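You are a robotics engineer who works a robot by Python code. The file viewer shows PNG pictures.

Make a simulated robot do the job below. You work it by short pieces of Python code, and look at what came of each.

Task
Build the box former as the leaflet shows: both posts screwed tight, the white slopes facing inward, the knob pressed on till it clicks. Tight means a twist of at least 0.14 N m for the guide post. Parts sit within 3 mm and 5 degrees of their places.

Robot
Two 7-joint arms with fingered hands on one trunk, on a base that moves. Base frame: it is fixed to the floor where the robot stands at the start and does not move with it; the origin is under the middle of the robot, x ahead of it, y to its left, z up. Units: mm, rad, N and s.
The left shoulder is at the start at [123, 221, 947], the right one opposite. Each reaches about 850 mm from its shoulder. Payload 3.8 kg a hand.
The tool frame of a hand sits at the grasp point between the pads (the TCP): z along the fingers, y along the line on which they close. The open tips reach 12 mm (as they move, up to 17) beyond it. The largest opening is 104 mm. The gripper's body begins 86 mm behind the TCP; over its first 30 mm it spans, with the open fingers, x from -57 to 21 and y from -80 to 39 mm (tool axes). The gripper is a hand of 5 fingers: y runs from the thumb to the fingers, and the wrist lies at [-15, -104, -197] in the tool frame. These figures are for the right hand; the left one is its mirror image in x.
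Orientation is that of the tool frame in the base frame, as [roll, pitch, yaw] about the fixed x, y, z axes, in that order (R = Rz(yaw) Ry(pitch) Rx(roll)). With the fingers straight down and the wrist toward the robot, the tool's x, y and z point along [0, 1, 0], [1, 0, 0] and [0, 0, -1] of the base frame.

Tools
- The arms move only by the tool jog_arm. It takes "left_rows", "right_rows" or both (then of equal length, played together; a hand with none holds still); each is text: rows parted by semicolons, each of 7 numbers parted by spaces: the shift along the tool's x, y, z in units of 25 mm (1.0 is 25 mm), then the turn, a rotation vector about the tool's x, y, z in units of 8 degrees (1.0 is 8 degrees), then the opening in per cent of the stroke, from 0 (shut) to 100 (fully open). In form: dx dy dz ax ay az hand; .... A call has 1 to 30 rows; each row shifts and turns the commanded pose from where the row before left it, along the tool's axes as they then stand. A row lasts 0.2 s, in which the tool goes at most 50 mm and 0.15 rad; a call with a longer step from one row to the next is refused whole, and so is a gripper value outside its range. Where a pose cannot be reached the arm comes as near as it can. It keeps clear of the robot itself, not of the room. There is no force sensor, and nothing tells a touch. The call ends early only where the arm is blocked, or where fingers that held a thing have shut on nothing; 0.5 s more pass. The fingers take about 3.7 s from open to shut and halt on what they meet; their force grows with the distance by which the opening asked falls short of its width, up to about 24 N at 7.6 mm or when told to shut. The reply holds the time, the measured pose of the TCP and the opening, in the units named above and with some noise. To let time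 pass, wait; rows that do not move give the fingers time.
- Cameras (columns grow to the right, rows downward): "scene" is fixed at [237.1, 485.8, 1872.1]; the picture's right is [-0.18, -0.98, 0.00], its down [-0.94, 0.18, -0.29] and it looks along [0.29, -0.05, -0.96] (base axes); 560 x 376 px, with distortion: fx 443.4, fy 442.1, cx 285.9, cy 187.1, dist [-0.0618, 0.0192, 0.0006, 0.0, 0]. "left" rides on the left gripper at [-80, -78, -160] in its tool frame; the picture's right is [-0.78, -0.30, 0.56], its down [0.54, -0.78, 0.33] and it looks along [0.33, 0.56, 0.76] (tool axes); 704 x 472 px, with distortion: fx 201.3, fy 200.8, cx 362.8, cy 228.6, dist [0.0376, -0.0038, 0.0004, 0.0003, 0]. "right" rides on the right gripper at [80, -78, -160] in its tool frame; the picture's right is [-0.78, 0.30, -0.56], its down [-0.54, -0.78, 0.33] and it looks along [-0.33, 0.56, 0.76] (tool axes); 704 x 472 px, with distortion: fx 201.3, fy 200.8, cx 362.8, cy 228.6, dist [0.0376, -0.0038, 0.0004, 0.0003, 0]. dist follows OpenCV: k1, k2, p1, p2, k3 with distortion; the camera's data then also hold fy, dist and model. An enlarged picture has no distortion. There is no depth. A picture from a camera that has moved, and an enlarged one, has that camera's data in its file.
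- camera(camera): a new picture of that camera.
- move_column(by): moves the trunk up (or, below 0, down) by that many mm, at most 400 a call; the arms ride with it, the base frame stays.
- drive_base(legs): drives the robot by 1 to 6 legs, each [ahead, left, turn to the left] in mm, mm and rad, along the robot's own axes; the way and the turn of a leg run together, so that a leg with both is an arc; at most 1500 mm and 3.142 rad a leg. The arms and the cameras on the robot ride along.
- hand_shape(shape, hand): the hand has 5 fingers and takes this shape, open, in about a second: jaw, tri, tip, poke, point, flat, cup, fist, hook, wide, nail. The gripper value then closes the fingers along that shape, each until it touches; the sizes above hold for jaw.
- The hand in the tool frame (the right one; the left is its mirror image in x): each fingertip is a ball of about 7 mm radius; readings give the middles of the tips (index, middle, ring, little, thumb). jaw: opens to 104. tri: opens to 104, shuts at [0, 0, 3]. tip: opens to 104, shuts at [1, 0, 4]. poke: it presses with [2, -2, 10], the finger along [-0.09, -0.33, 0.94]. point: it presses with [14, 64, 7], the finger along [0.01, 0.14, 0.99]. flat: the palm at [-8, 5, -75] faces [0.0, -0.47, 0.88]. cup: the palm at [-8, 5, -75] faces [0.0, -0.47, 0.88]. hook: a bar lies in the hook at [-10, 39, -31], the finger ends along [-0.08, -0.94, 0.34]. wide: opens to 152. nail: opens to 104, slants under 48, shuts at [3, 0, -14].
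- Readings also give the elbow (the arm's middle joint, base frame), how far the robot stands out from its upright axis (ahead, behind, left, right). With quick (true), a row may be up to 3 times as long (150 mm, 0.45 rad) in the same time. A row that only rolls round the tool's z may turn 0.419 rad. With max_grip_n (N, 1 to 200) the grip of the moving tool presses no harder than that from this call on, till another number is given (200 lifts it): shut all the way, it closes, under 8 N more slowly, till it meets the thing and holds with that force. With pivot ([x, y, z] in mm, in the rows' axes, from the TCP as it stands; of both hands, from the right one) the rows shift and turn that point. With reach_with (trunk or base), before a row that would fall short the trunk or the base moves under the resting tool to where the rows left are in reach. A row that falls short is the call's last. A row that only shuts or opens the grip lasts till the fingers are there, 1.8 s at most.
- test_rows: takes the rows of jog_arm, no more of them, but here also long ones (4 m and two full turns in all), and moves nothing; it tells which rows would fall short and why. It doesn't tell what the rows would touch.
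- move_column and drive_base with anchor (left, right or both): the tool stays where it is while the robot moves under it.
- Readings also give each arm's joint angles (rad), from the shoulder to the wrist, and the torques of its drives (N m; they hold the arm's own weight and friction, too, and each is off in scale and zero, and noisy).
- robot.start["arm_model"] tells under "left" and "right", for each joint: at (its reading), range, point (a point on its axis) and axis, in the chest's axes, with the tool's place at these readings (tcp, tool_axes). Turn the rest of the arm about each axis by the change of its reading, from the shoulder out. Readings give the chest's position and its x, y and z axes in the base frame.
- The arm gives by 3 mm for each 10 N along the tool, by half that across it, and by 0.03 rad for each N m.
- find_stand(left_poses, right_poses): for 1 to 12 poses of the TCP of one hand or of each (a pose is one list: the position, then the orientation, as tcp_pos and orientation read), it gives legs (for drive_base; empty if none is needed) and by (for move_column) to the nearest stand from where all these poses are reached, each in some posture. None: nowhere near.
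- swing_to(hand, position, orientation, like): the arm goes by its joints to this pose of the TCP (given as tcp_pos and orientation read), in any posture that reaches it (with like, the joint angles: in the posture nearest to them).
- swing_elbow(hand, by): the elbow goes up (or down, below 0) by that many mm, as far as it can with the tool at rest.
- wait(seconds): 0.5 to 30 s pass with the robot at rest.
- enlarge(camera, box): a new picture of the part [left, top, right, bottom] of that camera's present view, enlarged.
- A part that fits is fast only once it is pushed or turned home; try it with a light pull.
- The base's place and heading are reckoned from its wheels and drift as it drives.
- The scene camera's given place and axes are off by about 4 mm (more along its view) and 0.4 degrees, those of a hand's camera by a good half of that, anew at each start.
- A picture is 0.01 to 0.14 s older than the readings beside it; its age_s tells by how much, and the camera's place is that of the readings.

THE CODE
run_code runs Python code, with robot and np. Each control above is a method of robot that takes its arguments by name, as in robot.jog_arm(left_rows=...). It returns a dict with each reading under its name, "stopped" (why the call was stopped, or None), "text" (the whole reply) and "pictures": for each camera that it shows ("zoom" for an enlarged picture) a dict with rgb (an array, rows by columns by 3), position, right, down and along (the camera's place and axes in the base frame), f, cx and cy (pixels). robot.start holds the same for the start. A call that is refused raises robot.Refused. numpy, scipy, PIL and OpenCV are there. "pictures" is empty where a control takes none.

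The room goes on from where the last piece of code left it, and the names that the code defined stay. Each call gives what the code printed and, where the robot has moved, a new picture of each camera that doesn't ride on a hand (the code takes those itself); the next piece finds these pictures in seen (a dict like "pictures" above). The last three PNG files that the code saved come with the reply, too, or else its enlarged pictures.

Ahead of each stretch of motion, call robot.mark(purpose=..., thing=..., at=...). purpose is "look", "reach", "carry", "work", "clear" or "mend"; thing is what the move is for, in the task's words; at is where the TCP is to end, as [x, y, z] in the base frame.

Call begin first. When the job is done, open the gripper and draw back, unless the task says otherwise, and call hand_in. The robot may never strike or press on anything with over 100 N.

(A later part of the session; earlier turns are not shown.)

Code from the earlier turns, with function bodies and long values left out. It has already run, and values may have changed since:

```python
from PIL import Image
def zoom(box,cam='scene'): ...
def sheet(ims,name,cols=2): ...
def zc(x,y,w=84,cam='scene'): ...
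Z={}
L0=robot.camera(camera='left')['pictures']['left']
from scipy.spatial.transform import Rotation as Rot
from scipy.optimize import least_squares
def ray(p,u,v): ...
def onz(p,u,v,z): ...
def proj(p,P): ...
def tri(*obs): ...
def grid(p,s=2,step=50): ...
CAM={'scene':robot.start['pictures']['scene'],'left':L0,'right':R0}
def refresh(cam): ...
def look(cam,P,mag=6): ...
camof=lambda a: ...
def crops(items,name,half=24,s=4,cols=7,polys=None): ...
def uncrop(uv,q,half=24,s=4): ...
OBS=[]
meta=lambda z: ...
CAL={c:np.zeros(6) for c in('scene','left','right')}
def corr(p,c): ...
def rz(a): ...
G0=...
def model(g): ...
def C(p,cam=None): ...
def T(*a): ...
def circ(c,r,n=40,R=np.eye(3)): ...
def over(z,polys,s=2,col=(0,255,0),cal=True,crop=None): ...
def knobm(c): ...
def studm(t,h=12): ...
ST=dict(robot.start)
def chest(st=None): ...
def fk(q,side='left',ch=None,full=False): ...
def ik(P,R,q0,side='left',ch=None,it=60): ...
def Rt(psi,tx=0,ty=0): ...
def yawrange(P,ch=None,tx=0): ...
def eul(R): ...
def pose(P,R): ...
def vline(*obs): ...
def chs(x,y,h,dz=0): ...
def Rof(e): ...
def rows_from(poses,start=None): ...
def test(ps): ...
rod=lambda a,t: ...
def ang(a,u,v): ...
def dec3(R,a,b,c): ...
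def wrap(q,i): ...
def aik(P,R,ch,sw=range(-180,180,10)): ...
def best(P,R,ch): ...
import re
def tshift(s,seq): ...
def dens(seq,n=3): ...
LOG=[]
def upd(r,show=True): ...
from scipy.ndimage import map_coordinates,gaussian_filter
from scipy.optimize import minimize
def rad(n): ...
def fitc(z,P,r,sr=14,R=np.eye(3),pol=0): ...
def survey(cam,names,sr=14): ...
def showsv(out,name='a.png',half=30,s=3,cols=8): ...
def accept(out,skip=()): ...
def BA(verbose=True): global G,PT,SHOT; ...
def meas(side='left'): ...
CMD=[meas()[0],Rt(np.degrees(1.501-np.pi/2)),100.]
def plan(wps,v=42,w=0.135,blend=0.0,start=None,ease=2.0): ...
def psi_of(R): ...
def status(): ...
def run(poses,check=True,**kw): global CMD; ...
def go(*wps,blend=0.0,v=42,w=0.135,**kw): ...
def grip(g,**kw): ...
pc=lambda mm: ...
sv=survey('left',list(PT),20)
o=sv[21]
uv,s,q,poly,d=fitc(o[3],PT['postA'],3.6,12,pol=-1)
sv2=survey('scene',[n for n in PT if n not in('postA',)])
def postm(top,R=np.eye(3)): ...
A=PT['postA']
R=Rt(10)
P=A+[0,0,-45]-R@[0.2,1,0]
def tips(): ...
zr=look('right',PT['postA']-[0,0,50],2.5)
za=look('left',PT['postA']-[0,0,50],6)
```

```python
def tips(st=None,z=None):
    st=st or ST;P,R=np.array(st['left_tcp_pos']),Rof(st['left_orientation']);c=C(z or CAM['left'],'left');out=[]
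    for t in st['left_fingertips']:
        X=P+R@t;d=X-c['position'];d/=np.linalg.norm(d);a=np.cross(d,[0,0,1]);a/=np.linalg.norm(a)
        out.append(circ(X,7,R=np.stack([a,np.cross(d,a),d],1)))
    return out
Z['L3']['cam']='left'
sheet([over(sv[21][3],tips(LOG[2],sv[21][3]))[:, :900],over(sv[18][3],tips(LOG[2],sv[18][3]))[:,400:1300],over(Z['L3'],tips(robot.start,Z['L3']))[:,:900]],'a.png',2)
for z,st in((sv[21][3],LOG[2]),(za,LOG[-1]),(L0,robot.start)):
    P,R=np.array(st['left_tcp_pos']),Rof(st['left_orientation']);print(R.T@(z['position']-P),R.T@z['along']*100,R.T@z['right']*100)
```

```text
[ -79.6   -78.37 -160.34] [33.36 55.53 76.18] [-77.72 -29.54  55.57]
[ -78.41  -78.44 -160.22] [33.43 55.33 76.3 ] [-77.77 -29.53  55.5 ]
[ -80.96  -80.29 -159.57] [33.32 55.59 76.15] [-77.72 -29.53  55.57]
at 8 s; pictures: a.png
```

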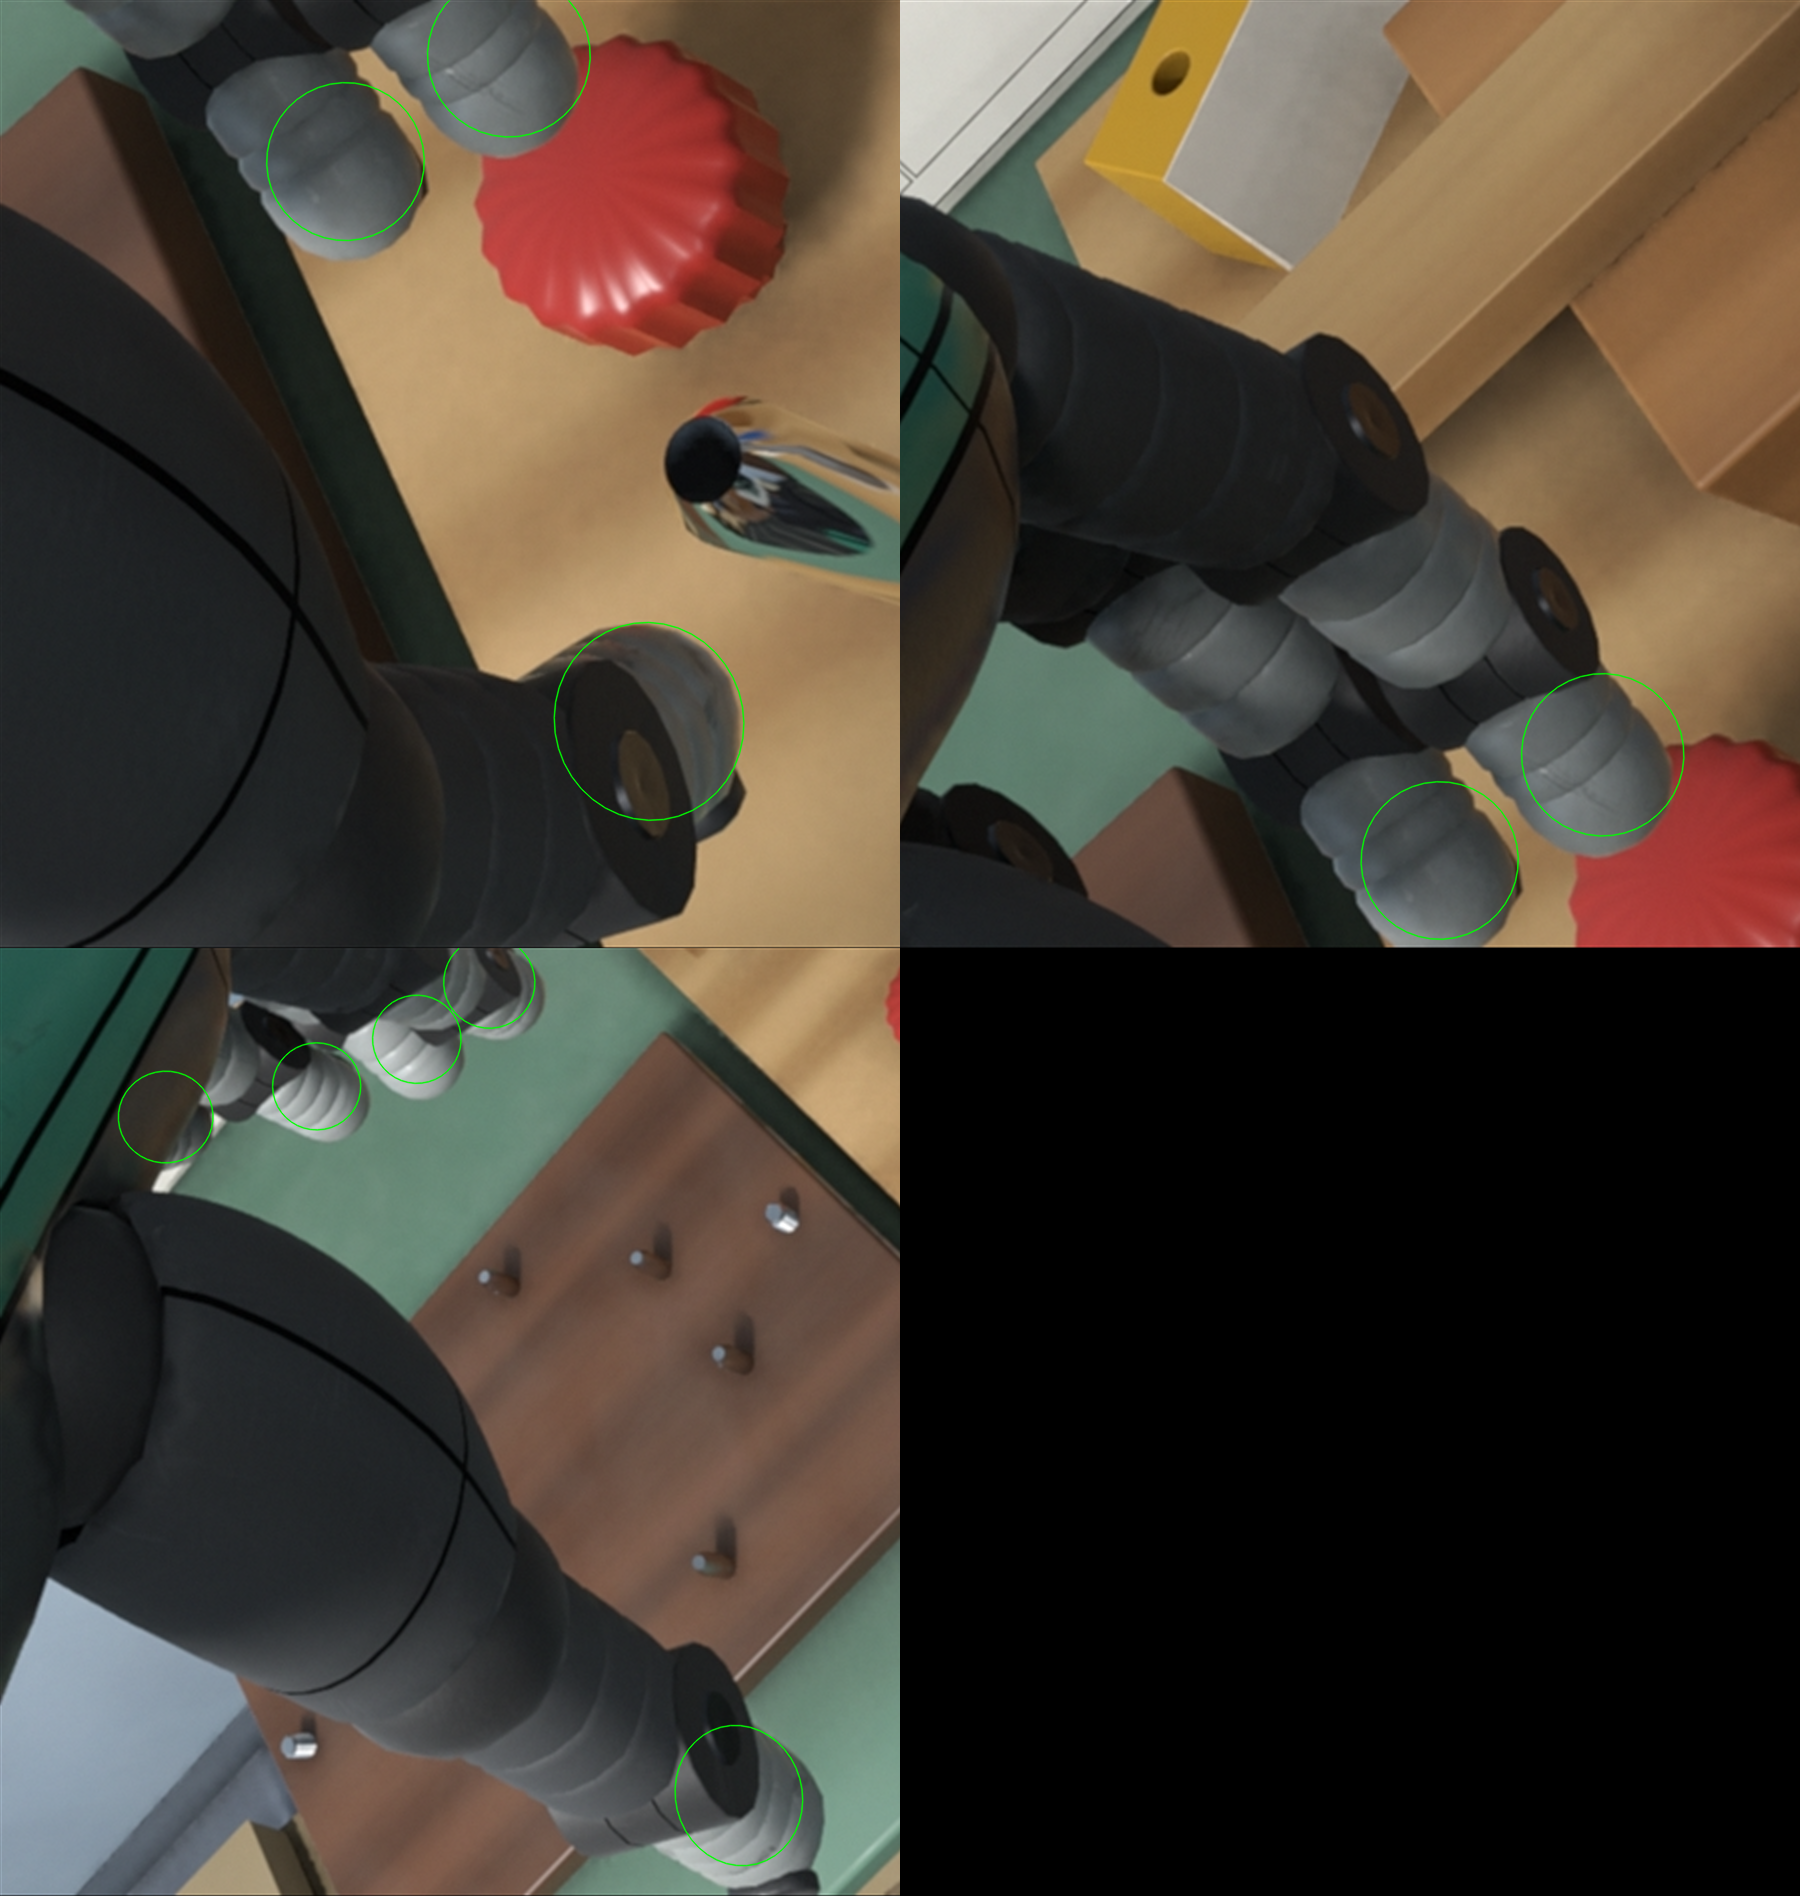

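```python
def autosv(cam,names,sr=14,name=None,qmin=1.1):
    s=survey(cam,names,sr)
    bad=[i for i,o in enumerate(s) if o[7]<qmin or abs(o[6]-1.01)>.09 or o[0]=='pin']
    accept(s,bad);print('used',[(o[0],tuple(o[8].round(0).tolist())) for i,o in enumerate(s) if i not in bad])
    if name:showsv([o for i,o in enumerate(s) if i not in bad],name,half=45,s=2)
    return s
FIX=[n for n in PT if n!='postA']
s=autosv('left',FIX,name='a.png');BA()
print(SHOT)
for o in {(o[1],o[2]):o for o in OBS if o[1]=='left'}.values(): print(o[2],o[3]['position'])
for st in [robot.start]+LOG:
    P,R=np.array(st['left_tcp_pos']),Rof(st['left_orientation']);Pf,Rf=fk(st['left_joint angles'],ch=chest(st));print(st['time'],P+R@[-80,-78,-160],Pf+Rf@[-80,-78,-160],st['robot x, y, heading'],st['chest position'])
```

```text
used [('pNR', (-3.0, 1.0)), ('b1a', (-6.0, -3.0)), ('b1b', (-9.0, -3.0)), ('b2a', (-5.0, -0.0)), ('b2b', (-6.0, -1.0)), ('y1a', (-8.0, -4.0)), ('y1b', (-11.0, -5.0)), ('y2a', (-4.0, -0.0)), ('y2b', (-4.0, -0.0)), ('ph_l', (-5.0, -3.0)), ('ph_r', (-7.0, -3.0)), ('postB', (-8.0, -5.0))]
bx=489.3±1.4, by=644.1±1.1, ba=17.7±0.1, zp=838.8±1.8, zs=831.9±1.8, ds=137.5±0.2, dy=90.9±0.1, hy=25.1±0.0, db=70.9±0.1, hb=40.1±0.1, zw=842.6±1.8, zpost=907.4±1.8, zbar=862.6±1.8, zpin=899.0±1.8, Ax=499.9±1.3, Ay=387.9±1.1, Bx=525.6±1.3, By=301.3±1.1, b1x=621.3±1.3, b1y=205.9±1.1, b1a=16.4±0.1, b2x=821.4±1.4, b2y=263.8±1.2, b2a=15.3±0.1, y1x=552.3±1.3, y1y=184.7±1.1, y1a=-11.7±0.1, y2x=769.2±1.4, y2y=476.1±1.1, y2a=48.6±0.2, ux=690.3±1.3, uy=351.1±1.1, ua=18.2±0.1
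{'scene': array([ 3.72,  5.13,  3.64,  0.99, -4.14, -2.57]), 'left': array([-0.97,  2.45, -1.63, -0.75, -1.09,  3.35]), 'right': array([-0.72, -1.93, -1.66, -0.58,  0.67, -1.61])}
rms 0.45841353051067213 [] last shot [ 0.26  0.23 -0.02  0.25  0.7   1.06]
{('left', 0): array([-0.05, -0.26,  0.09,  0.39, -1.2 ,  1.09]), ('left', 1): array([-0.16, -0.03,  0.17, -1.19, -1.17, -0.98]), ('left', 4): array([-0.09, -0.11, -0.16,  0.66,  0.37,  0.04]), ('left', 6): array([ 0.26,  0.23, -0.02,  0.25,  0.7 ,  1.06]), ('right', 0): array([ 0.91,  0.28,  0.76, -1.07,  2.83, -1.45]), ('right', 2): array([-0.1 , -0.06, -0.09,  0.07, -0.23,  0.04])}
0 [ 304.   376.5 1285.4]
1 [ 389.7  405.1 1285.4]
4 [ 436.9  294.6 1100.8]
6 [ 434.1  296.2 1021.6]
0.0 [ 306.29  377.46 1285.82] [ 305.74  375.79 1285.84] [-2.0, 1.7, -0.0] [86.3, -0.0, 963.1]
1.3 [ 388.33  402.81 1286.84] [ 388.03  402.88 1286.68] [59.3, 51.1, -0.065] [143.6, 43.6, 962.5]
2.2 [ 391.32  403.84 1285.15] [ 392.07  405.35 1286.81] [59.5, 51.2, -0.065] [147.0, 45.1, 963.8]
4.2 [ 437.34  294.27 1100.46] [ 438.3   295.01 1102.3 ] [59.4, 51.2, -0.065] [147.0, 45.0, 963.8]
6.0 [ 435.05  294.7  1021.36] [ 434.41  296.27 1022.29] [59.4, 51.2, -0.065] [146.2, 44.7, 962.3]
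7.9 [ 434.81  294.71 1021.38] [ 434.15  295.76 1022.46] [59.4, 51.2, -0.065] [146.2, 44.7, 962.3]
at 8 s; pictures: a.png
```

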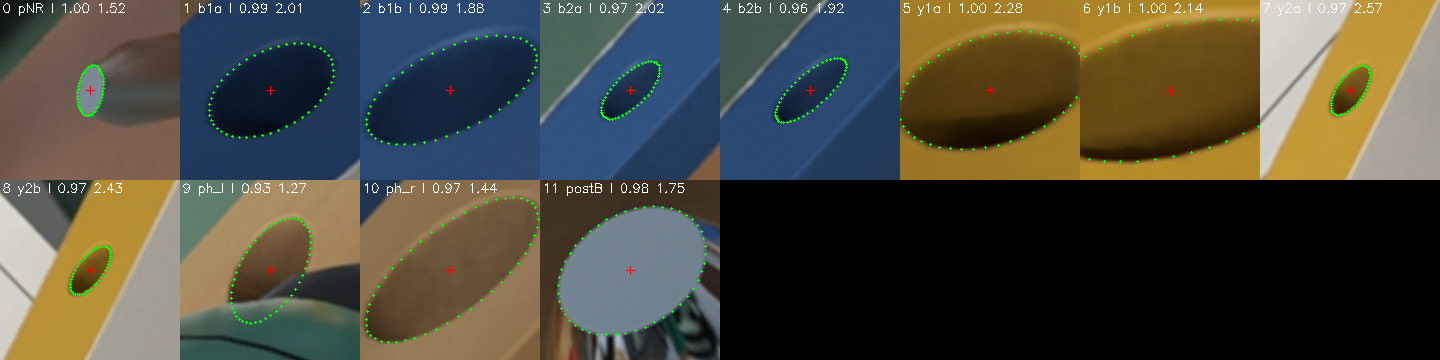

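```python
MP=np.array([-80,-78,-160.]);_a=np.array([.3335,.5555,.7617]);_a/=np.linalg.norm(_a);_r=np.array([-.7772,-.2953,.5557]);_r-=_a*(_a@_r);_r/=np.linalg.norm(_r);MR=np.stack([_r,np.cross(_a,_r),_a],1)
SHP=np.array([.6,.6,.6,1.5,1.5,1.5])
def BA(verbose=True):
    global G,PT,SHOT
    keys=list(G0);shots=sorted({(o[1],o[2]) for o in OBS if o[1]!='scene'})
    grp={}
    for o in OBS: grp.setdefault((o[1],o[2]),[]).append(o)
    order=[o for v in grp.values() for o in v]
    pre={k:(np.array([(o[4]-[o[3]['cx'],o[3]['cy']])/o[3]['f'] for o in v]),np.array([o[3]['f'] for o in v])[:,None]) for k,v in grp.items()}
    def unpack(x):
        g=dict(zip(keys,x));n=len(keys)
        cal={c:x[n+6*i:n+6*i+6] for i,c in enumerate(CAL)};n+=18
        sh={s:x[n+6*i:n+6*i+6] for i,s in enumerate(shots)}
        return g,cal,sh
    def res(x):
        g,cal,sh=unpack(x);P=model(g);r=[]
        for (c,s),v in grp.items():
            p=corr(v[0][3],cal[c]+(sh[(c,s)] if c!='scene' else 0))
            X=(np.array([P[o[0]] for o in v])-p['position'])@np.stack([p['right'],p['down'],p['along']],1)
            xy,f=pre[(c,s)]
            r.append(((X[:,:2]/X[:,2:]-xy)*f/(0.3 if c=='scene' else 0.8 if s==0 else 0.6)).ravel())
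        for c in cal: r.append(cal[c]/((1 if c=='scene' else 0.6)*np.array([3,3,5,5,5,5])))
        c=cal['left'];r.append(np.array([c[0]+.19*c[4]-(-0.4),c[1]-.19*c[3]-1.8])/0.6)   # fingertips in the picture
        for s in sh: r.append(sh[s]/SHP/(2 if s[1]==0 else 1))
        return np.concatenate(r)
    x0=np.r_[[G.get(k,G0[k]) for k in keys],np.concatenate([CAL[c] for c in CAL]),np.concatenate([SHOT.get(s,np.zeros(6)) for s in shots])]
    s=least_squares(res,x0,loss='soft_l1',f_scale=2,max_nfev=20)
    g,cal,SHOT=unpack(s.x);CAL.update(cal);G=g;PT=model(g)
    sd=np.sqrt(np.diag(np.linalg.pinv(s.jac.T@s.jac)))
    if verbose:
        print(', '.join(f'{k}={g[k]:.1f}±{sd[i]:.1f}' for i,k in enumerate(keys)));print(cal)
    r=res(s.x)[:2*len(OBS)].reshape(-1,2)
    print('rms',np.sqrt((r**2).mean()),[(o[0],o[1],o[2],rr) for o,rr in zip(order,r) if np.abs(rr).max()>3],'last shot',SHOT[max(SHOT,key=lambda k:k[1])])
BA()
def lastshot(): return SHOT[max([k for k in SHOT if k[0]=='left'],key=lambda k:k[1])]
def truetool(sh=None):
    p=corr(CAM['left'],lastshot() if sh is None else sh);R=np.stack([p['right'],p['down'],p['along']],1)@MR.T;R=Rot.from_matrix(R).as_matrix()
    return p['position']-R@MP,R
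def toolcam(z):
    q=dict(z);q['position']=MP;q['right'],q['down'],q['along']=MR.T;return corr(q,CAL['left'])
print(truetool()[0],meas()[0])
def edgefit(z,p,fn,x0,steps,prior=None,sig=(3,1.5,.8)):
    """fn(x)-> list of (points Nx3, tangents Nx3, weight)"""
    x=np.array(x0,float);steps=np.array(steps,float)
    for sg in sig:
        im=gaussian_filter(np.sqrt(z['rgb'].astype(float)+5),(sg,sg,0))
        def samp(q): return np.stack([map_coordinates(im[...,k],[q[...,1],q[...,0]],order=1,mode='nearest') for k in range(3)],-1)
        def cost(y):
            xx=x+y*steps;tot=0
            for P,Tn,w in fn(xx):
                q=proj(p,P);t=proj(p,P+.01*Tn)-q;n=np.c_[t[:,1],-t[:,0]];n/=np.linalg.norm(n,axis=1)[:,None]
                tot+=w*np.sqrt(np.linalg.norm(samp(q+sg*n)-samp(q-sg*n),axis=1)+.05).mean()
            return -tot+(prior(xx) if prior else 0)
        o=minimize(cost,np.zeros(len(x)),method='Nelder-Mead',options=dict(initial_simplex=np.vstack([np.zeros(len(x)),np.eye(len(x))*sg/3]),xatol=.01,fatol=1e-4,maxfev=1500))
        x=x+o.x*steps
    return x,-o.fun
def arc(c,r,R=np.eye(3),a0=0,a1=360,n=48):
    t=np.radians(np.linspace(a0,a1,n));return np.array(c)+np.c_[r*np.cos(t),r*np.sin(t),0*t]@R.T,np.c_[-np.sin(t),np.cos(t),0*t]@R.T
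# post dimensions from the standing post B
for z,sh in((look('left',PT['postB']-[0,0,45],3),lastshot()),(sv[22][3],SHOT[('left',4)])):
    p=corr(z,CAL['left']+sh);B=PT['postB'];az=np.degrees(np.arctan2(*(p['position']-B)[[1,0]]))
    x,q=edgefit(z,p,lambda x:[(*arc(B,x[0]),1),(*arc(B-[0,0,x[1]],x[2],np.eye(3),az-135,az+135),1),(*arc(B-[0,0,x[1]],x[3],np.eye(3),az-70,az+70),.5),(*arc(B-[0,0,x[4]],x[2],np.eye(3),az-70,az+70),.5)],[4.1,78.5,13.2,7.2,100.5],[.3,1,.3,.3,1]);print(x,q)
```

```text
bx=490.3±1.2, by=643.7±1.2, ba=17.6±0.1, zp=837.8±1.6, zs=830.9±1.7, ds=137.6±0.3, dy=91.0±0.2, hy=25.1±0.1, db=70.9±0.2, hb=40.2±0.1, zw=841.6±1.6, zpost=906.4±1.6, zbar=861.6±1.6, zpin=898.1±1.6, Ax=500.8±1.1, Ay=387.3±0.8, Bx=526.5±1.1, By=300.5±0.8, b1x=622.2±1.2, b1y=205.0±0.9, b1a=16.4±0.1, b2x=822.5±1.5, b2y=262.8±1.0, b2a=15.3±0.2, y1x=553.1±1.2, y1y=183.8±0.9, y1a=-11.7±0.1, y2x=770.4±1.5, y2y=475.4±1.1, y2a=48.5±0.2, ux=691.3±1.3, uy=350.3±0.9, ua=18.2±0.1
{'scene': array([ 3.77,  4.09,  3.92,  0.7 , -3.76, -1.97]), 'left': array([-0.31,  1.65, -0.89, -0.57, -0.68,  3.77]), 'right': array([-0.07, -1.75, -0.38, -0.98,  1.01, -1.28])}
rms 0.45277345037532035 [] last shot [ 0.46  0.37 -0.05  0.38  0.63  1.21]
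[497.25 388.38 861.57] [498.8 387.2 861.9]
[  4.11  78.14  13.14   6.82 107.28] 4.118547072319072
[  4.01  77.97  13.07   6.92 105.78] 3.213522950738716
at 8 s; pictures: 295_zoom.png
```

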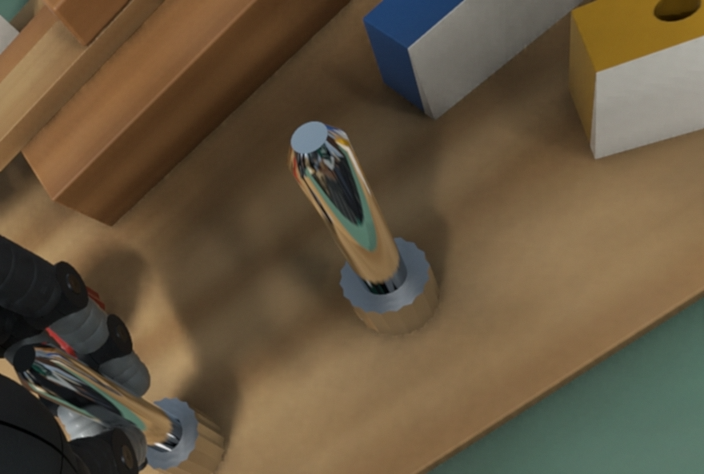

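```python
def axR(u):
    u=np.array(u,float);u/=np.linalg.norm(u);a=np.array([1.,0,0]);a-=u*(a@u);a/=np.linalg.norm(a);return np.stack([a,np.cross(u,a),u],1)
def postpose(x):
    # x: top x,y,z ; knurl-top x,y  (tool frame)
    top=np.array(x[:3]);d=top[:2]-x[3:5];u=np.r_[d,-np.sqrt(78.05**2-d@d)]/78.05;return top,u
def postarcs(x):
    top,u=postpose(x);R=axR(u);K=top-78.05*u;d=R.T@(MP-K);az=np.degrees(np.arctan2(d[1],d[0]))
    return [(*arc(top,4.05,R),.7),(*arc(K,13.1,R,az-135,az+135,90),1.5),(*arc(K,6.9,R,az-70,az+70),.7)]
def fitpost(x0,name='a.png',zs=1.0,guess=None):
    refresh('left');c=CAM['left'];Rc=np.stack([c['right'],c['down'],c['along']],1)
    mid=np.array([x0[0],x0[1],x0[2]+40]);z=look('left',c['position']+Rc@MR.T@(mid-MP));p=toolcam(z);x0=np.array(x0,float)
    zz=dict(z);zz.update({k:p[k] for k in('position','right','down','along')});zz['cam']='none';CALN=np.zeros(6)
    if guess is None:
        CAL['none']=CALN
        try: uv=fitc(zz,x0[:3],4.05,30)[0]
        finally: del CAL['none']
        x0[:2]=onz(p,*uv,x0[2])[:2]
    else:
        x0[:2]=onz(p,*guess[0],x0[2])[:2];x0[3:]=onz(p,*guess[1],x0[2]+78)[:2]
    z0=x0[2];best=None
    for d in [(0,0),(1.2,0),(-1.2,0),(0,1.2),(0,-1.2)]:
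        x,q=edgefit(z,p,postarcs,x0+np.r_[0,0,0,d],[.5,.5,.5,.7,.7],prior=lambda x:.02*((x[2]-z0)/zs)**2,sig=(3,1.2))
        if best is None or q>best[1]:best=(x,q)
    x,q=best;top,u=postpose(x)
    print('x',x,'q',round(q,2),'tilt deg',np.degrees(u[:2]),'bottom',top-100*u,'at grip',top+u*(3-top[2])/u[2])
    if name:Image.fromarray(over(p,[a[0] for a in postarcs(x)]+[circ(top-100*u,13.1,R=axR(u))],cal=False)).save(name)
    return x
p=toolcam(za);x0=np.r_[onz(p,303/2,(1137-948)/2,-45.7),onz(p,864/2,(1437-948)/2,32.3)[:2]];print(x0)
XP=fitpost(x0)
```

```text
[ -3.88   8.86 -45.7   -1.88   4.16]
x [ -3.28   9.52 -44.98  -1.62   4.83] q 4.0 tilt deg [-1.22  3.44] bottom [-1.15  3.51 54.82] at grip [-2.25  6.63  3.  ]
at 8 s; pictures: a.png
```

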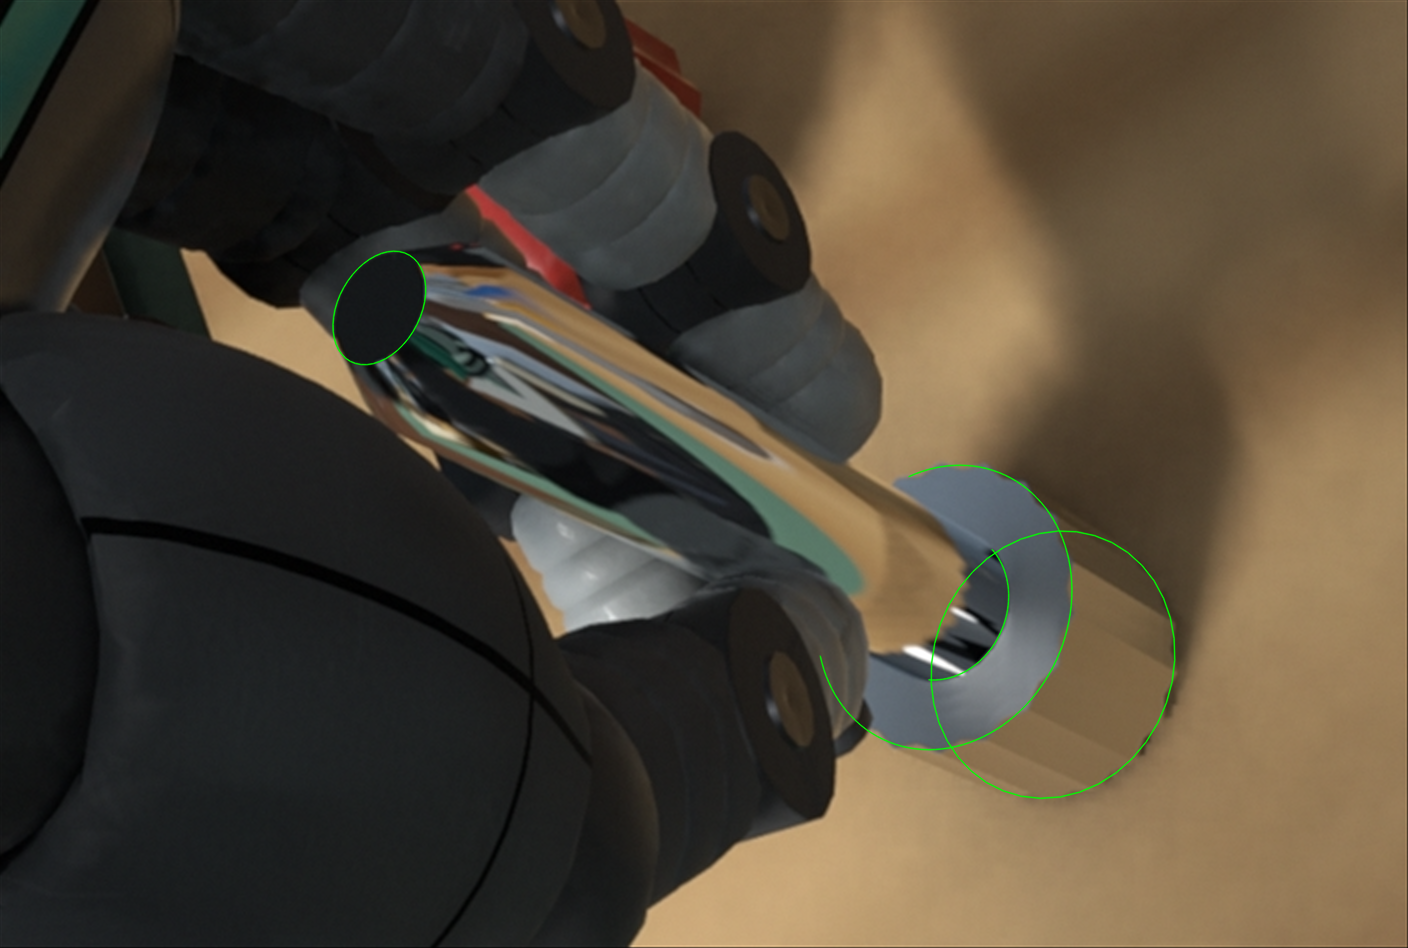

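```python
def align(u,v):
    c=np.cross(u,v);s=np.linalg.norm(c);return np.eye(3) if s<1e-9 else rod(c/s,np.arctan2(s,np.dot(u,v)))
def postat(x,Pb,psi):
    top,u=postpose(x);R=Rt(psi)@align(u,[0,0,-1.]);return np.array(Pb)-R@(top-100*u),R
P,R=postat(XP,PT['studL']+[0,0,34],160)
robot.mark(purpose='carry',thing='guide post',at=[float(a) for a in P-[0,0,38]])
go(([CMD[0][0],CMD[0][1],928],CMD[1],0,22),(P+[0,0,5],R,0),(P,R,0),blend=1.2,w=0.14)
print(ST['left_fingertips'])
s=autosv('left',FIX,sr=30,name='a.png');BA()
XP=fitpost(XP,'b.png')
Image.fromarray(CAM['left']['rgb']).save('c.png')
print(truetool()[0],meas()[0])
```

```text
Traceback (most recent call last):
  File "code29", line 7, in <module>
    go(([CMD[0][0],CMD[0][1],928],CMD[1],0,22),(P+[0,0,5],R,0),(P,R,0),blend=1.2,w=0.14)
    ~~^^^^^^^^^^^^^^^^^^^^^^^^^^^^^^^^^^^^^^^^^^^^^^^^^^^^^^^^^^^^^^^^^^^^^^^^^^^^^^^^^^
  File "code21", line 66, in go
    def go(*wps,blend=0.0,v=42,w=0.135,**kw): return run(plan(wps,v,w,blend),**kw)
                                                     ~~~^^^^^^^^^^^^^^^^^^^^^^^^^^
  File "code21", line 59, in run
    if 'fall short' in t: raise RuntimeError(t)
                          ^^^^^^^^^^^^^^^^^^^^^
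RuntimeError: left hand would fall short: row 12, 13, 14, 15, 16, 17, 18, 19, 20, 21, 22, 23 (row 12: joint 1, 6 at its end (1 is at the shoulder); short by 9.0 mm and 0.07 rad; another posture of the arm reaches the last pose; with reach_with the robot looks for a place from which the rows are in reach)
left fingertips at the last pose, as now bent (base frame): [[443.0, 784.0, 918.0], [448.0, 763.0, 920.0], [456.0, 742.0, 981.0], [453.0, 732.0, 987.0], [459.0, 768.0, 919.0]]
at 8 s; pictures: scene
```

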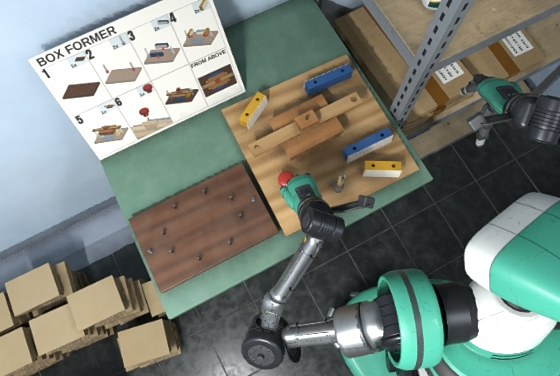

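```python
def tst(poses):
    t=robot.test_rows(left_rows=rows_from(poses))['text'].split('\n')[0]
    mm=re.search(r'short: row ([\d, ]+)\(([^;]*;[^;]*)',t);return 'ok' if not mm else f'n={len(poses)} '+mm.group(1)+mm.group(2)
for pe in (160,145):
  P,R=postat(XP,PT['studL']+[0,0,34],pe)
  for mid,pm in [([470,620],30),([470,620],55),([460,700],60),([455,740],90),([520,600],60),([490,480],80),([540,500],90),([420,600],40)]:
    ps=plan([([CMD[0][0],CMD[0][1],928],CMD[1],0,25),(mid+[928],postat(XP,P,pm)[1],0),(P,R,0)],48,.148,1.2)
    n=30-len(ps);ex=[(*postat(XP,PT['studL']+[0,0,-4],a),0) for a in np.linspace(pe,-25,max(n,0))]
    print(pe,mid,pm,len(ps),tst((ps+ex)[:30]))
```

```text
160 [470, 620] 30 25 n=30 18, 19, 20, 21, 22, 23, 24, 25, 26, 27 row 18: joint 1, 6 at its end (1 is at the shoulder); short by 9.0 mm and 0.157 rad
160 [470, 620] 55 23 n=30 15, 16, 17, 18, 19, 20, 21, 22, 23, 24, 25 row 15: joint 1, 6 at its end (1 is at the shoulder); short by 10.0 mm and 0.122 rad
160 [460, 700] 60 24 n=30 17, 18, 19, 20, 21, 22, 23, 24, 25, 26 row 17: joint 1, 6 at its end (1 is at the shoulder); short by 3.0 mm and 0.105 rad
160 [455, 740] 90 23 n=30 16, 17, 18, 19, 20, 21, 22, 23, 24, 25 row 16: joint 1, 6 at its end (1 is at the shoulder); short by 1.0 mm and 0.052 rad
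160 [520, 600] 60 23 n=30 14, 15, 16, 17, 18, 19, 20, 21, 22, 23, 24, 25 row 14: joint 1, 6 at its end (1 is at the shoulder); short by 9.0 mm and 0.087 rad
160 [490, 480] 80 23 n=30 10, 11, 12, 13, 14, 15, 16, 17, 18, 19, 20, 21, 22, 23, 24, 25, 26 row 10: joint 1, 6 at its end (1 is at the shoulder); short by 9.0 mm and 0.122 rad
160 [540, 500] 90 23 n=30 10, 11, 12, 13, 14, 15, 16, 17, 18, 19, 20, 21, 22, 23, 24, 25, 26 row 10: joint 1, 6 at its end (1 is at the shoulder); short by 12.0 mm and 0.14 rad
160 [420, 600] 40 24 n=30 16, 17, 18, 19, 20, 21, 22, 23, 24, 25, 26 row 16: joint 1, 6 at its end (1 is at the shoulder); short by 6.0 mm and 0.087 rad
145 [470, 620] 30 24 n=30 19, 20, 21, 22, 23, 24, 25, 26 row 19: joint 1, 6 at its end (1 is at the shoulder); short by 11.0 mm and 0.175 rad
145 [470, 620] 55 21 n=30 15, 16, 17, 18, 19, 20, 21, 22, 23 row 15: joint 1, 6 at its end (1 is at the shoulder); short by 8.0 mm and 0.105 rad
145 [460, 700] 60 22 n=30 17, 18, 19, 20, 21, 22, 23, 24 row 17: joint 1, 6 at its end (1 is at the shoulder); short by 3.0 mm and 0.105 rad
145 [455, 740] 90 21 n=30 16, 17, 18, 19, 20, 21, 22, 23 row 16: joint 1, 6 at its end (1 is at the shoulder); short by 1.0 mm and 0.052 rad
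145 [520, 600] 60 21 n=30 14, 15, 16, 17, 18, 19, 20, 21, 22, 23 row 14: joint 1, 6 at its end (1 is at the shoulder); short by 5.0 mm and 0.052 rad
145 [490, 480] 80 21 n=30 10, 11, 12, 13, 14, 15, 16, 17, 18, 19, 20, 21, 22, 23 row 10: joint 1, 6 at its end (1 is at the shoulder); short by 10.0 mm and 0.14 rad
145 [540, 500] 90 21 n=30 10, 11, 12, 13, 14, 15, 16, 17, 18, 19, 20, 21, 22, 23 row 10: joint 1, 6 at its end (1 is at the shoulder); short by 12.0 mm and 0.14 rad
145 [420, 600] 40 22 n=30 16, 17, 18, 19, 20, 21, 22, 23, 24 row 16: joint 1, 6 at its end (1 is at the shoulder); short by 4.0 mm and 0.052 rad
at 8 s; pictures: scene
```

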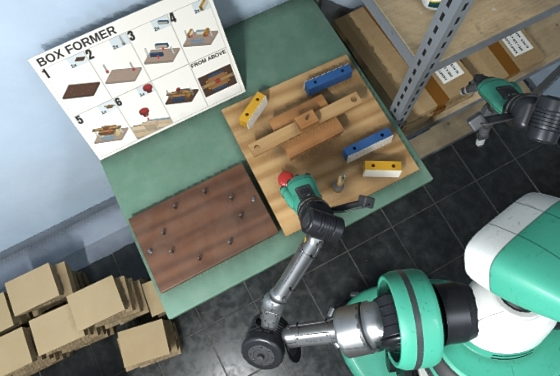

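```python
def postures(P,R,ch=None):
    o=[x for x in aik(P,R,ch or chest(),range(20,200,4)) if x[2][5]<0];s=''
    for nm,f in(('A',lambda q:q[1]<1.571),('B',lambda q:q[1]>=1.571)):
        v=[x for x in o if f(x[2])]
        if v:
            b=max(v,key=lambda x:x[0]);sw=[x[1] for x in v];gaps=[(a,c) for a,c in zip(sw,sw[1:]) if c-a>4]
            s+=f' {nm}: sw {sw[0]}..{sw[-1]} {gaps or ""} best {b[1]} m={b[0]:.2f} q={b[2]}'
    return s
for a in range(-30,180,30): print('L',a,postures(PT['studL']+[0,0,50],Rt(a)))
for a in range(-90,180,30): print('R',a,postures(PT['studR']+[0,0,50],Rt(a)))
for z in(862,928):
  for x in aik([499,387,z],Rt(10),chest(),range(20,120,10)):
    if x[2][5]<0: print(z,x[1],x[2],x[3])
```

```text
L -30  A: sw 20..44  best 44 m=0.10 q=[ 2.62  1.53 -1.38  0.5   1.51 -1.91 -1.39] B: sw 36..196 [(124, 160)] best 180 m=0.31 q=[ 0.02  2.09 -1.13  0.5  -2.51 -1.7  -1.78]
L 0  A: sw 20..64  best 52 m=0.39 q=[-0.67  1.3   1.79  1.08  1.55 -1.62 -0.71] B: sw 40..196 [(128, 160)] best 80 m=0.62 q=[ 1.69  1.95 -1.03  1.08  1.98 -1.39 -0.75]
L 30  A: sw 20..72  best 52 m=0.48 q=[-0.57  1.18  1.7   1.39  1.25 -1.53 -0.1 ] B: sw 40..172 [(144, 168)] best 64 m=0.57 q=[ 2.22  1.99 -1.28  1.39  1.41 -1.41 -0.07]
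L 60  A: sw 20..72  best 60 m=0.44 q=[-0.71  1.17  1.71  1.55  1.   -1.57  0.52] B: sw 44..152  best 72 m=0.56 q=[ 2.06  2.01 -1.23  1.55  1.15 -1.45  0.58]
L 90  A: sw 20..72  best 68 m=0.25 q=[-0.89  1.27  1.77  1.53  0.84 -1.76  1.06] B: sw 52..156  best 96 m=0.52 q=[ 1.37  2.04 -0.88  1.53  1.22 -1.49  1.22]
L 120  A: sw 72..72  best 72 m=0.00 q=[-1.11  1.44  1.93  1.34  0.76 -2.01  1.49] B: sw 72..168  best 120 m=0.44 q=[ 0.7   2.13 -0.58  1.34  1.5  -1.57  1.7 ]
L 150  A: sw 192..196  best 196 m=0.07 q=[ 2.9   0.57  2.16  1.    2.76 -1.39  1.7 ] B: sw 104..192  best 144 m=0.33 q=[ 0.16  2.23 -0.46  1.    1.93 -1.68  1.97]
R -90  A: sw 68..72  best 72 m=0.05 q=[ 1.22  1.55 -0.4   1.39  2.18 -1.95 -1.42] B: sw 76..124  best 104 m=0.29 q=[ 0.58  1.93 -0.18  1.39  2.56 -1.72 -1.66]
R -60  A: sw 44..72  best 68 m=0.31 q=[-0.6   1.4   1.48  1.6   2.07 -1.7  -0.96] B: sw 64..124  best 88 m=0.50 q=[ 1.39  1.85 -0.76  1.6   2.32 -1.51 -1.09]
R -30  A: sw 28..76  best 64 m=0.47 q=[-0.55  1.26  1.51  1.84  1.82 -1.54 -0.43] B: sw 56..128  best 80 m=0.63 q=[ 1.89  1.93 -1.12  1.84  2.02 -1.34 -0.5 ]
R 0  A: sw 28..76  best 64 m=0.47 q=[-0.56  1.19  1.54  2.05  1.51 -1.5   0.15] B: sw 56..132  best 68 m=0.47 q=[ 2.41  1.95 -1.48  2.05  1.55 -1.45  0.16]
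R 30  A: sw 40..76  best 68 m=0.34 q=[-0.6   1.24  1.55  2.17  1.23 -1.65  0.75] B: sw 60..132  best 68 m=0.34 q=[ 2.55  1.9  -1.59  2.17  1.23 -1.65  0.75]
R 60  A: sw 68..80  best 76 m=0.11 q=[-0.82  1.39  1.69  2.17  1.1  -1.9   1.32] B: sw 72..136  best 96 m=0.34 q=[ 1.29  1.95 -0.58  2.17  1.31 -1.62  1.43]
R 90  B: sw 96..140  best 120 m=0.36 q=[ 0.65  2.2  -0.16  2.05  1.58 -1.64  1.96]
R 120  B: sw 116..144  best 132 m=0.22 q=[ 0.35  2.35 -0.04  1.84  1.86 -1.75  2.35]
R 150  B: sw 128..148  best 140 m=0.13 q=[ 0.16  2.44 -0.04  1.6   2.15 -1.85  2.68]
862 50 [ 0.26  1.06  0.84  2.49  1.21 -1.91  0.67] [216.72 527.46 821.51]
862 60 [-0.06  1.16  1.1   2.49  1.3  -1.76  0.72] [186.94 542.08 857.55]
862 70 [-0.5   1.21  1.47  2.49  1.38 -1.61  0.76] [159.44 549.42 897.43]
862 70 [ 2.64  1.93 -1.67  2.49  1.38 -1.61  0.76] [159.44 549.42 897.43]
862 80 [-0.97  1.19  1.88  2.49  1.46 -1.46  0.78] [135.08 549.27 939.93]
862 80 [ 2.17  1.95 -1.27  2.49  1.46 -1.46  0.78] [135.08 549.27 939.93]
862 90 [ 1.79  2.03 -0.95  2.49  1.53 -1.3   0.79] [114.58 541.61 983.76]
862 100 [ 1.53  2.14 -0.76  2.49  1.61 -1.14  0.79] [  98.58  526.69 1027.59]
862 110 [ 1.35  2.27 -0.64  2.49  1.69 -0.99  0.78] [  87.55  504.97 1070.09]
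928 50 [ 0.57  1.24  0.71  2.37  1.37 -2.01  0.74] [251.47 541.84 873.73]
928 60 [ 0.08  1.34  1.13  2.37  1.47 -1.86  0.76] [216.76 552.49 904.54]
928 70 [-0.7   1.36  1.85  2.37  1.55 -1.7   0.77] [183.67 555.68 938.62]
928 70 [ 2.44  1.79 -1.29  2.37  1.55 -1.7   0.77] [183.67 555.68 938.62]
928 80 [ 1.87  1.87 -0.78  2.37  1.64 -1.55  0.77] [153.2  551.33 974.95]
928 90 [ 1.58  2.01 -0.56  2.37  1.72 -1.4   0.75] [ 126.28  539.56 1012.42]
928 100 [ 1.41  2.15 -0.46  2.37  1.82 -1.25  0.72] [ 103.72  520.73 1049.88]
928 110 [ 1.3   2.31 -0.42  2.37  1.92 -1.1   0.67] [  86.22  495.42 1086.21]
at 8 s; pictures: none, as the robot has not moved
```

```python
def pick(P,R,br,sw=None):
    o=[x for x in aik(P,R,chest(),[sw] if sw else range(20,170,2)) if x[2][5]<0 and (x[2][1]>1.571)==(br=='B')]
    return max(o,key=lambda x:x[0])[2]
P,R=postat(XP,PT['studL']+[0,0,36],155)
qa=pick([499,387,935],Rt(10),'A',54);qb=pick(P,R,'B');print(qa,qb)
for t in np.linspace(0,1,11):
    p,r=fk(qa+(qb-qa)*t);print(p.round(),(p+r@[0,3,55]).round(),r[:,2])
```

```text
[ 0.45  1.3   0.82  2.35  1.43 -1.95  0.75] [ 0.02  2.31 -0.44  0.86  2.02 -1.77  1.96]
[499. 387. 935.] [502. 388. 880.] [-0. -0. -1.]
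[514. 396. 908.] [507. 392. 854.] [-0.19 -0.1  -0.98]
[525. 412. 879.] [510. 402. 827.] [-0.33 -0.2  -0.92]
[532. 437. 851.] [511. 421. 802.] [-0.42 -0.31 -0.85]
[533. 469. 825.] [510. 449. 779.] [-0.45 -0.4  -0.8 ]
[529. 511. 805.] [506. 488. 761.] [-0.42 -0.47 -0.77]
[519. 560. 795.] [499. 535. 750.] [-0.36 -0.5  -0.79]
[505. 615. 799.] [489. 592. 752.] [-0.27 -0.46 -0.85]
[488. 671. 820.] [476. 654. 769.] [-0.18 -0.36 -0.92]
[470. 725. 861.] [462. 717. 807.] [-0.1  -0.19 -0.98]
[454. 770. 921.] [449. 774. 867.] [-0.05  0.04 -1.  ]
at 8 s; pictures: none, as the robot has not moved
```

```python
pe=155;P,R=postat(XP,PT['studL']+[0,0,34],pe)
for mid,pm in [([560,500,980],10),([520,520,1020],10),([500,560,1000],10),([600,520,950],20),([520,640,970],10),([500,700,970],20),([470,740,960],10),([540,620,1000],35),([500,600,1040],35),([480,700,1020],45)]:
    ps=plan([([CMD[0][0],CMD[0][1],915],CMD[1],0,30),(mid,postat(XP,P,pm)[1],0),(P,R,0)],48,.148,1.2,ease=1.5)
    n=30-len(ps);ex=[(*postat(XP,PT['studL']+[0,0,-4],a),0) for a in np.linspace(pe,-25,max(n,0))]
    print(pe,mid,pm,len(ps),tst((ps+ex)[:30]))
```

```text
155 [560, 500, 980] 10 24 n=30 15, 16, 17, 18, 19, 20, 21, 22, 23, 24, 25, 26 row 15: joint 1, 6 at its end (1 is at the shoulder); short by 11.0 mm and 0.105 rad
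155 [520, 520, 1020] 10 24 n=30 15, 16, 17, 18, 19, 20, 21, 22, 23, 24, 25, 26 row 15: joint 1, 6 at its end (1 is at the shoulder); short by 14.0 mm and 0.14 rad
155 [500, 560, 1000] 10 25 n=30 17, 18, 19, 20, 21, 22, 23, 24, 25, 26, 27 row 17: joint 1, 6 at its end (1 is at the shoulder); short by 10.0 mm and 0.122 rad
155 [600, 520, 950] 20 23 n=30 15, 16, 17, 18, 19, 20, 21, 22, 23, 24, 25 row 15: joint 1, 6 at its end (1 is at the shoulder); short by 17.0 mm and 0.14 rad
155 [520, 640, 970] 10 26 n=30 20, 21, 22, 23, 24, 25, 26, 27, 28 row 20: joint 1, 6 at its end (1 is at the shoulder); short by 11.0 mm and 0.192 rad
155 [500, 700, 970] 20 26 n=30 20, 21, 22, 23, 24, 25, 26, 27, 28 row 20: joint 1, 6 at its end (1 is at the shoulder); short by 2.0 mm and 0.105 rad
155 [470, 740, 960] 10 28 n=30 23, 24, 25, 26, 27, 28, 29, 30 row 23: joint 1, 6 at its end (1 is at the shoulder); short by 3.0 mm and 0.175 rad
155 [540, 620, 1000] 35 23 n=30 15, 16, 17, 18, 19, 20, 21, 22, 23, 24, 25 row 15: joint 1, 6 at its end (1 is at the shoulder); short by 10.0 mm and 0.122 rad
155 [500, 600, 1040] 35 23 n=30 13, 14, 15, 16, 17, 18, 19, 20, 21, 22, 23, 24, 25 row 13: joint 1, 6 at its end (1 is at the shoulder); short by 3.0 mm and 0.052 rad
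155 [480, 700, 1020] 45 24 n=30 17, 18, 19, 20, 21, 22, 23, 24, 25, 26 row 17: joint 1, 6 at its end (1 is at the shoulder); short by 12.0 mm and 0.192 rad
at 8 s; pictures: scene
```

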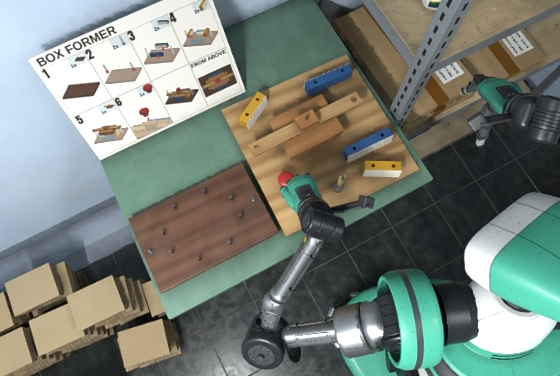

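```python
qa=pick([499,387,950],Rt(10),'A',56);print(qa)
res=[]
for mid in ([480,600,980],[470,660,980],[470,680,1000],[490,560,1000],[460,720,970],[480,620,1020]):
  for pm in (15,35,55):
    for x in aik(mid,Rt(pm),chest(),range(60,130,6)):
        qb=x[2]
        if qb[5]>0 or qb[1]<1.7:continue
        T_=[fk(qa+(qb-qa)*t) for t in np.linspace(0,1,11)]
        res.append((min(p[2] for p,r in T_),np.degrees(np.arccos(min(-r[2,2] for p,r in T_))),mid,pm,x[1],qb,x[0]))
res.sort(key=lambda r:r[1]+(950-r[0])/2)
for r in res[:12]:print(round(r[0]),round(r[1],1),*r[2:6],round(r[6],2))
```

```text
[ 0.45  1.37  0.84  2.31  1.48 -1.94  0.77]
950 4.1 [480, 620, 1020] 55 66 [ 1.61  1.85 -0.45  1.75  1.27 -1.89  0.79] 0.11
950 4.2 [490, 560, 1000] 55 72 [ 1.59  1.85 -0.46  1.94  1.33 -1.92  1.  ] 0.09
950 4.2 [480, 620, 1020] 55 72 [ 1.5   1.93 -0.41  1.75  1.35 -1.82  0.81] 0.19
950 4.3 [490, 560, 1000] 55 66 [ 1.78  1.77 -0.59  1.94  1.26 -2.    0.97] 0.01
950 4.4 [480, 620, 1020] 55 60 [ 1.78  1.78 -0.56  1.75  1.19 -1.97  0.77] 0.04
950 4.4 [490, 560, 1000] 55 78 [ 1.47  1.93 -0.4   1.94  1.4  -1.84  1.02] 0.17
950 4.6 [470, 680, 1000] 55 72 [ 1.6   1.96 -0.59  1.64  1.32 -1.7   0.67] 0.31
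950 4.6 [480, 620, 1020] 55 78 [ 1.41  2.01 -0.39  1.75  1.42 -1.74  0.83] 0.26
950 4.7 [470, 680, 1000] 55 78 [ 1.49  2.03 -0.56  1.64  1.4  -1.62  0.68] 0.38
950 4.8 [460, 720, 970] 55 78 [ 1.6   2.04 -0.73  1.58  1.37 -1.53  0.6 ] 0.48
950 4.8 [470, 680, 1000] 55 66 [ 1.73  1.9  -0.65  1.64  1.24 -1.76  0.65] 0.24
950 4.9 [490, 560, 1000] 55 84 [ 1.38  2.02 -0.37  1.94  1.47 -1.76  1.03] 0.25
at 8 s; pictures: none, as the robot has not moved
```

```python
res=[]
for mid in ([455,750,965],):
  for pm in (55,70,85):
    for x in aik(mid,Rt(pm),chest(),range(60,130,3)):
        qb=x[2]
        if qb[5]>0 or qb[1]<1.7:continue
        T_=[fk(qa+(qb-qa)*t) for t in np.linspace(0,1,11)]
        res.append((min(p[2] for p,r in T_),np.degrees(np.arccos(min(-r[2,2] for p,r in T_))),mid,pm,x[1],qb,x[0]))
res=[r for r in res if r[0]>942 and r[1]<9];res.sort(key=lambda r:-r[3]-r[6]);r0=res[0];print(r0)
go(([CMD[0][0],CMD[0][1],950],CMD[1],0),v=25)
r=upd(robot.swing_to(hand='left',position=r0[2],orientation=eul(Rt(r0[3])),like=[float(a) for a in r0[5]]),False)
CMD=[np.array(r0[2],float),Rt(r0[3]),0];status();print(ST['left_fingertips'])
assert not r['stopped']
P,R=postat(XP,PT['studL']+[0,0,34],155)
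go((P,R,0),w=0.14)
print(ST['left_fingertips'])
s=autosv('left',FIX,sr=30,name='a.png');BA()
XP=fitpost(XP,'b.png')
Image.fromarray(CAM['left']['rgb']).save('c.png')
print(truetool()[0],meas()[0])
```

```text
(np.float64(948.6272821517601), np.float64(6.323714860994007), [455, 750, 965], 85, 96, array([ 1.17,  2.11, -0.57,  1.48,  1.35, -1.57,  1.09]), np.float64(0.44055171833431395))
t=9.8 stop=stopped in row 6 (left hand): the held thing left the tool; the commanded pose is now the measured one P=[497.1 387.1 952.5] dP=[-1.75 -0.11  2.5 ] dR(mrad)=[ 3. -2. -4.] psi=9.8 w=0.0 q=[ 0.3   1.38  0.99  2.31  1.5  -1.91  0.76] tq=[6.06, 7.63, 6.74, -1.3, -0.74, 0.63, -0.07]
["left joints allow a turn about the tool's z of: [3.142, -0.349]", 'stopped in row 6 (left hand): the held thing left the tool; the commanded pose is now the measured one']
Traceback (most recent call last):
  File "code35", line 10, in <module>
    go(([CMD[0][0],CMD[0][1],950],CMD[1],0),v=25)
    ~~^^^^^^^^^^^^^^^^^^^^^^^^^^^^^^^^^^^^^^^^^^^
  File "code21", line 66, in go
    def go(*wps,blend=0.0,v=42,w=0.135,**kw): return run(plan(wps,v,w,blend),**kw)
                                                     ~~~^^^^^^^^^^^^^^^^^^^^^^^^^^
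  File "code21", line 64, in run
    if r['stopped']: raise RuntimeError(r['text'])
                     ^^^^^^^^^^^^^^^^^^^^^^^^^^^^^
RuntimeError: time: 9.8
left_tcp_pos: [497.1, 387.1, 952.5]
left_orientation: [3.139, -0.003, 1.741]
left_width: 0.0
left_shape: tri
left_fingertips: [[-9.7, 9.6, 5.3], [8.7, -0.9, 1.9], [25.0, -7.2, -56.2], [36.7, -8.0, -61.9], [-2.0, 1.5, 2.3]]
left_joint angles: [0.297, 1.384, 0.986, 2.314, 1.497, -1.913, 0.761]
left_joint torques: [6.06, 7.63, 6.74, -1.3, -0.74, 0.63, -0.07]
left_elbow: [230.1, 554.3, 914.8]
right_tcp_pos: [563.0, 33.8, 1046.8]
right_orientation: [-3.139, -0.001, 1.501]
right_width: 103.7
right_shape: jaw
right_fingertips: [[6.1, 57.6, 4.0], [-11.3, 58.6, 3.7], [-27.6, 59.4, -0.5], [-43.3, 57.2, -19.0], [0.2, -58.6, 1.4]]
right_joint angles: [2.372, 0.274, -1.072, 1.655, -1.803, 2.007, -1.874]
right_joint torques: [13.57, 0.47, 6.08, -2.04, -0.65, -0.3, -0.07]
right_elbow: [423.1, -249.3, 1068.6]
left joints allow a turn about the tool's z of: [3.142, -0.349]
trunk travel left (down, up): [-58.0, 399.0]
robot x, y, heading: [59.4, 51.2, -0.065]
stands out: [579.0, 374.0, 583.0, 346.0]
chest position: [146.2, 44.7, 962.3]
chest axes: [[0.914, -0.0637, -0.4007], [0.0694, 0.9976, -0.0002], [0.3997, -0.0277, 0.9162]]
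stopped in row 6 (left hand): the held thing left the tool; the commanded pose is now the measured one
at 10 s; pictures: scene
```

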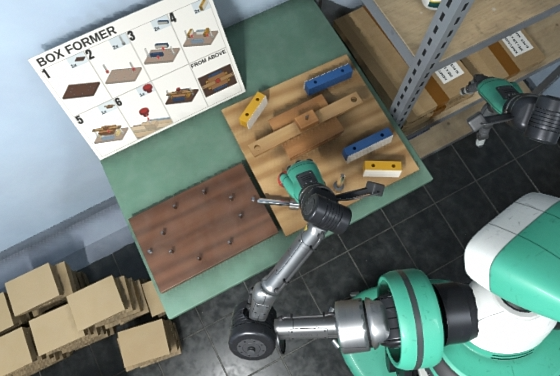

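```python
CMD=[*meas(),0.]
refresh('scene');refresh('left')
zs=look('scene',[495,485,820]);zl=look('left',[495,485,820],4)
sheet([np.array(grid(zs)),np.array(grid(zl))],'a.png',1)
Image.fromarray(CAM['left']['rgb']).resize((1408,944),Image.LANCZOS).save('b.png')
```

```text
at 10 s; pictures: a.png, b.png
```

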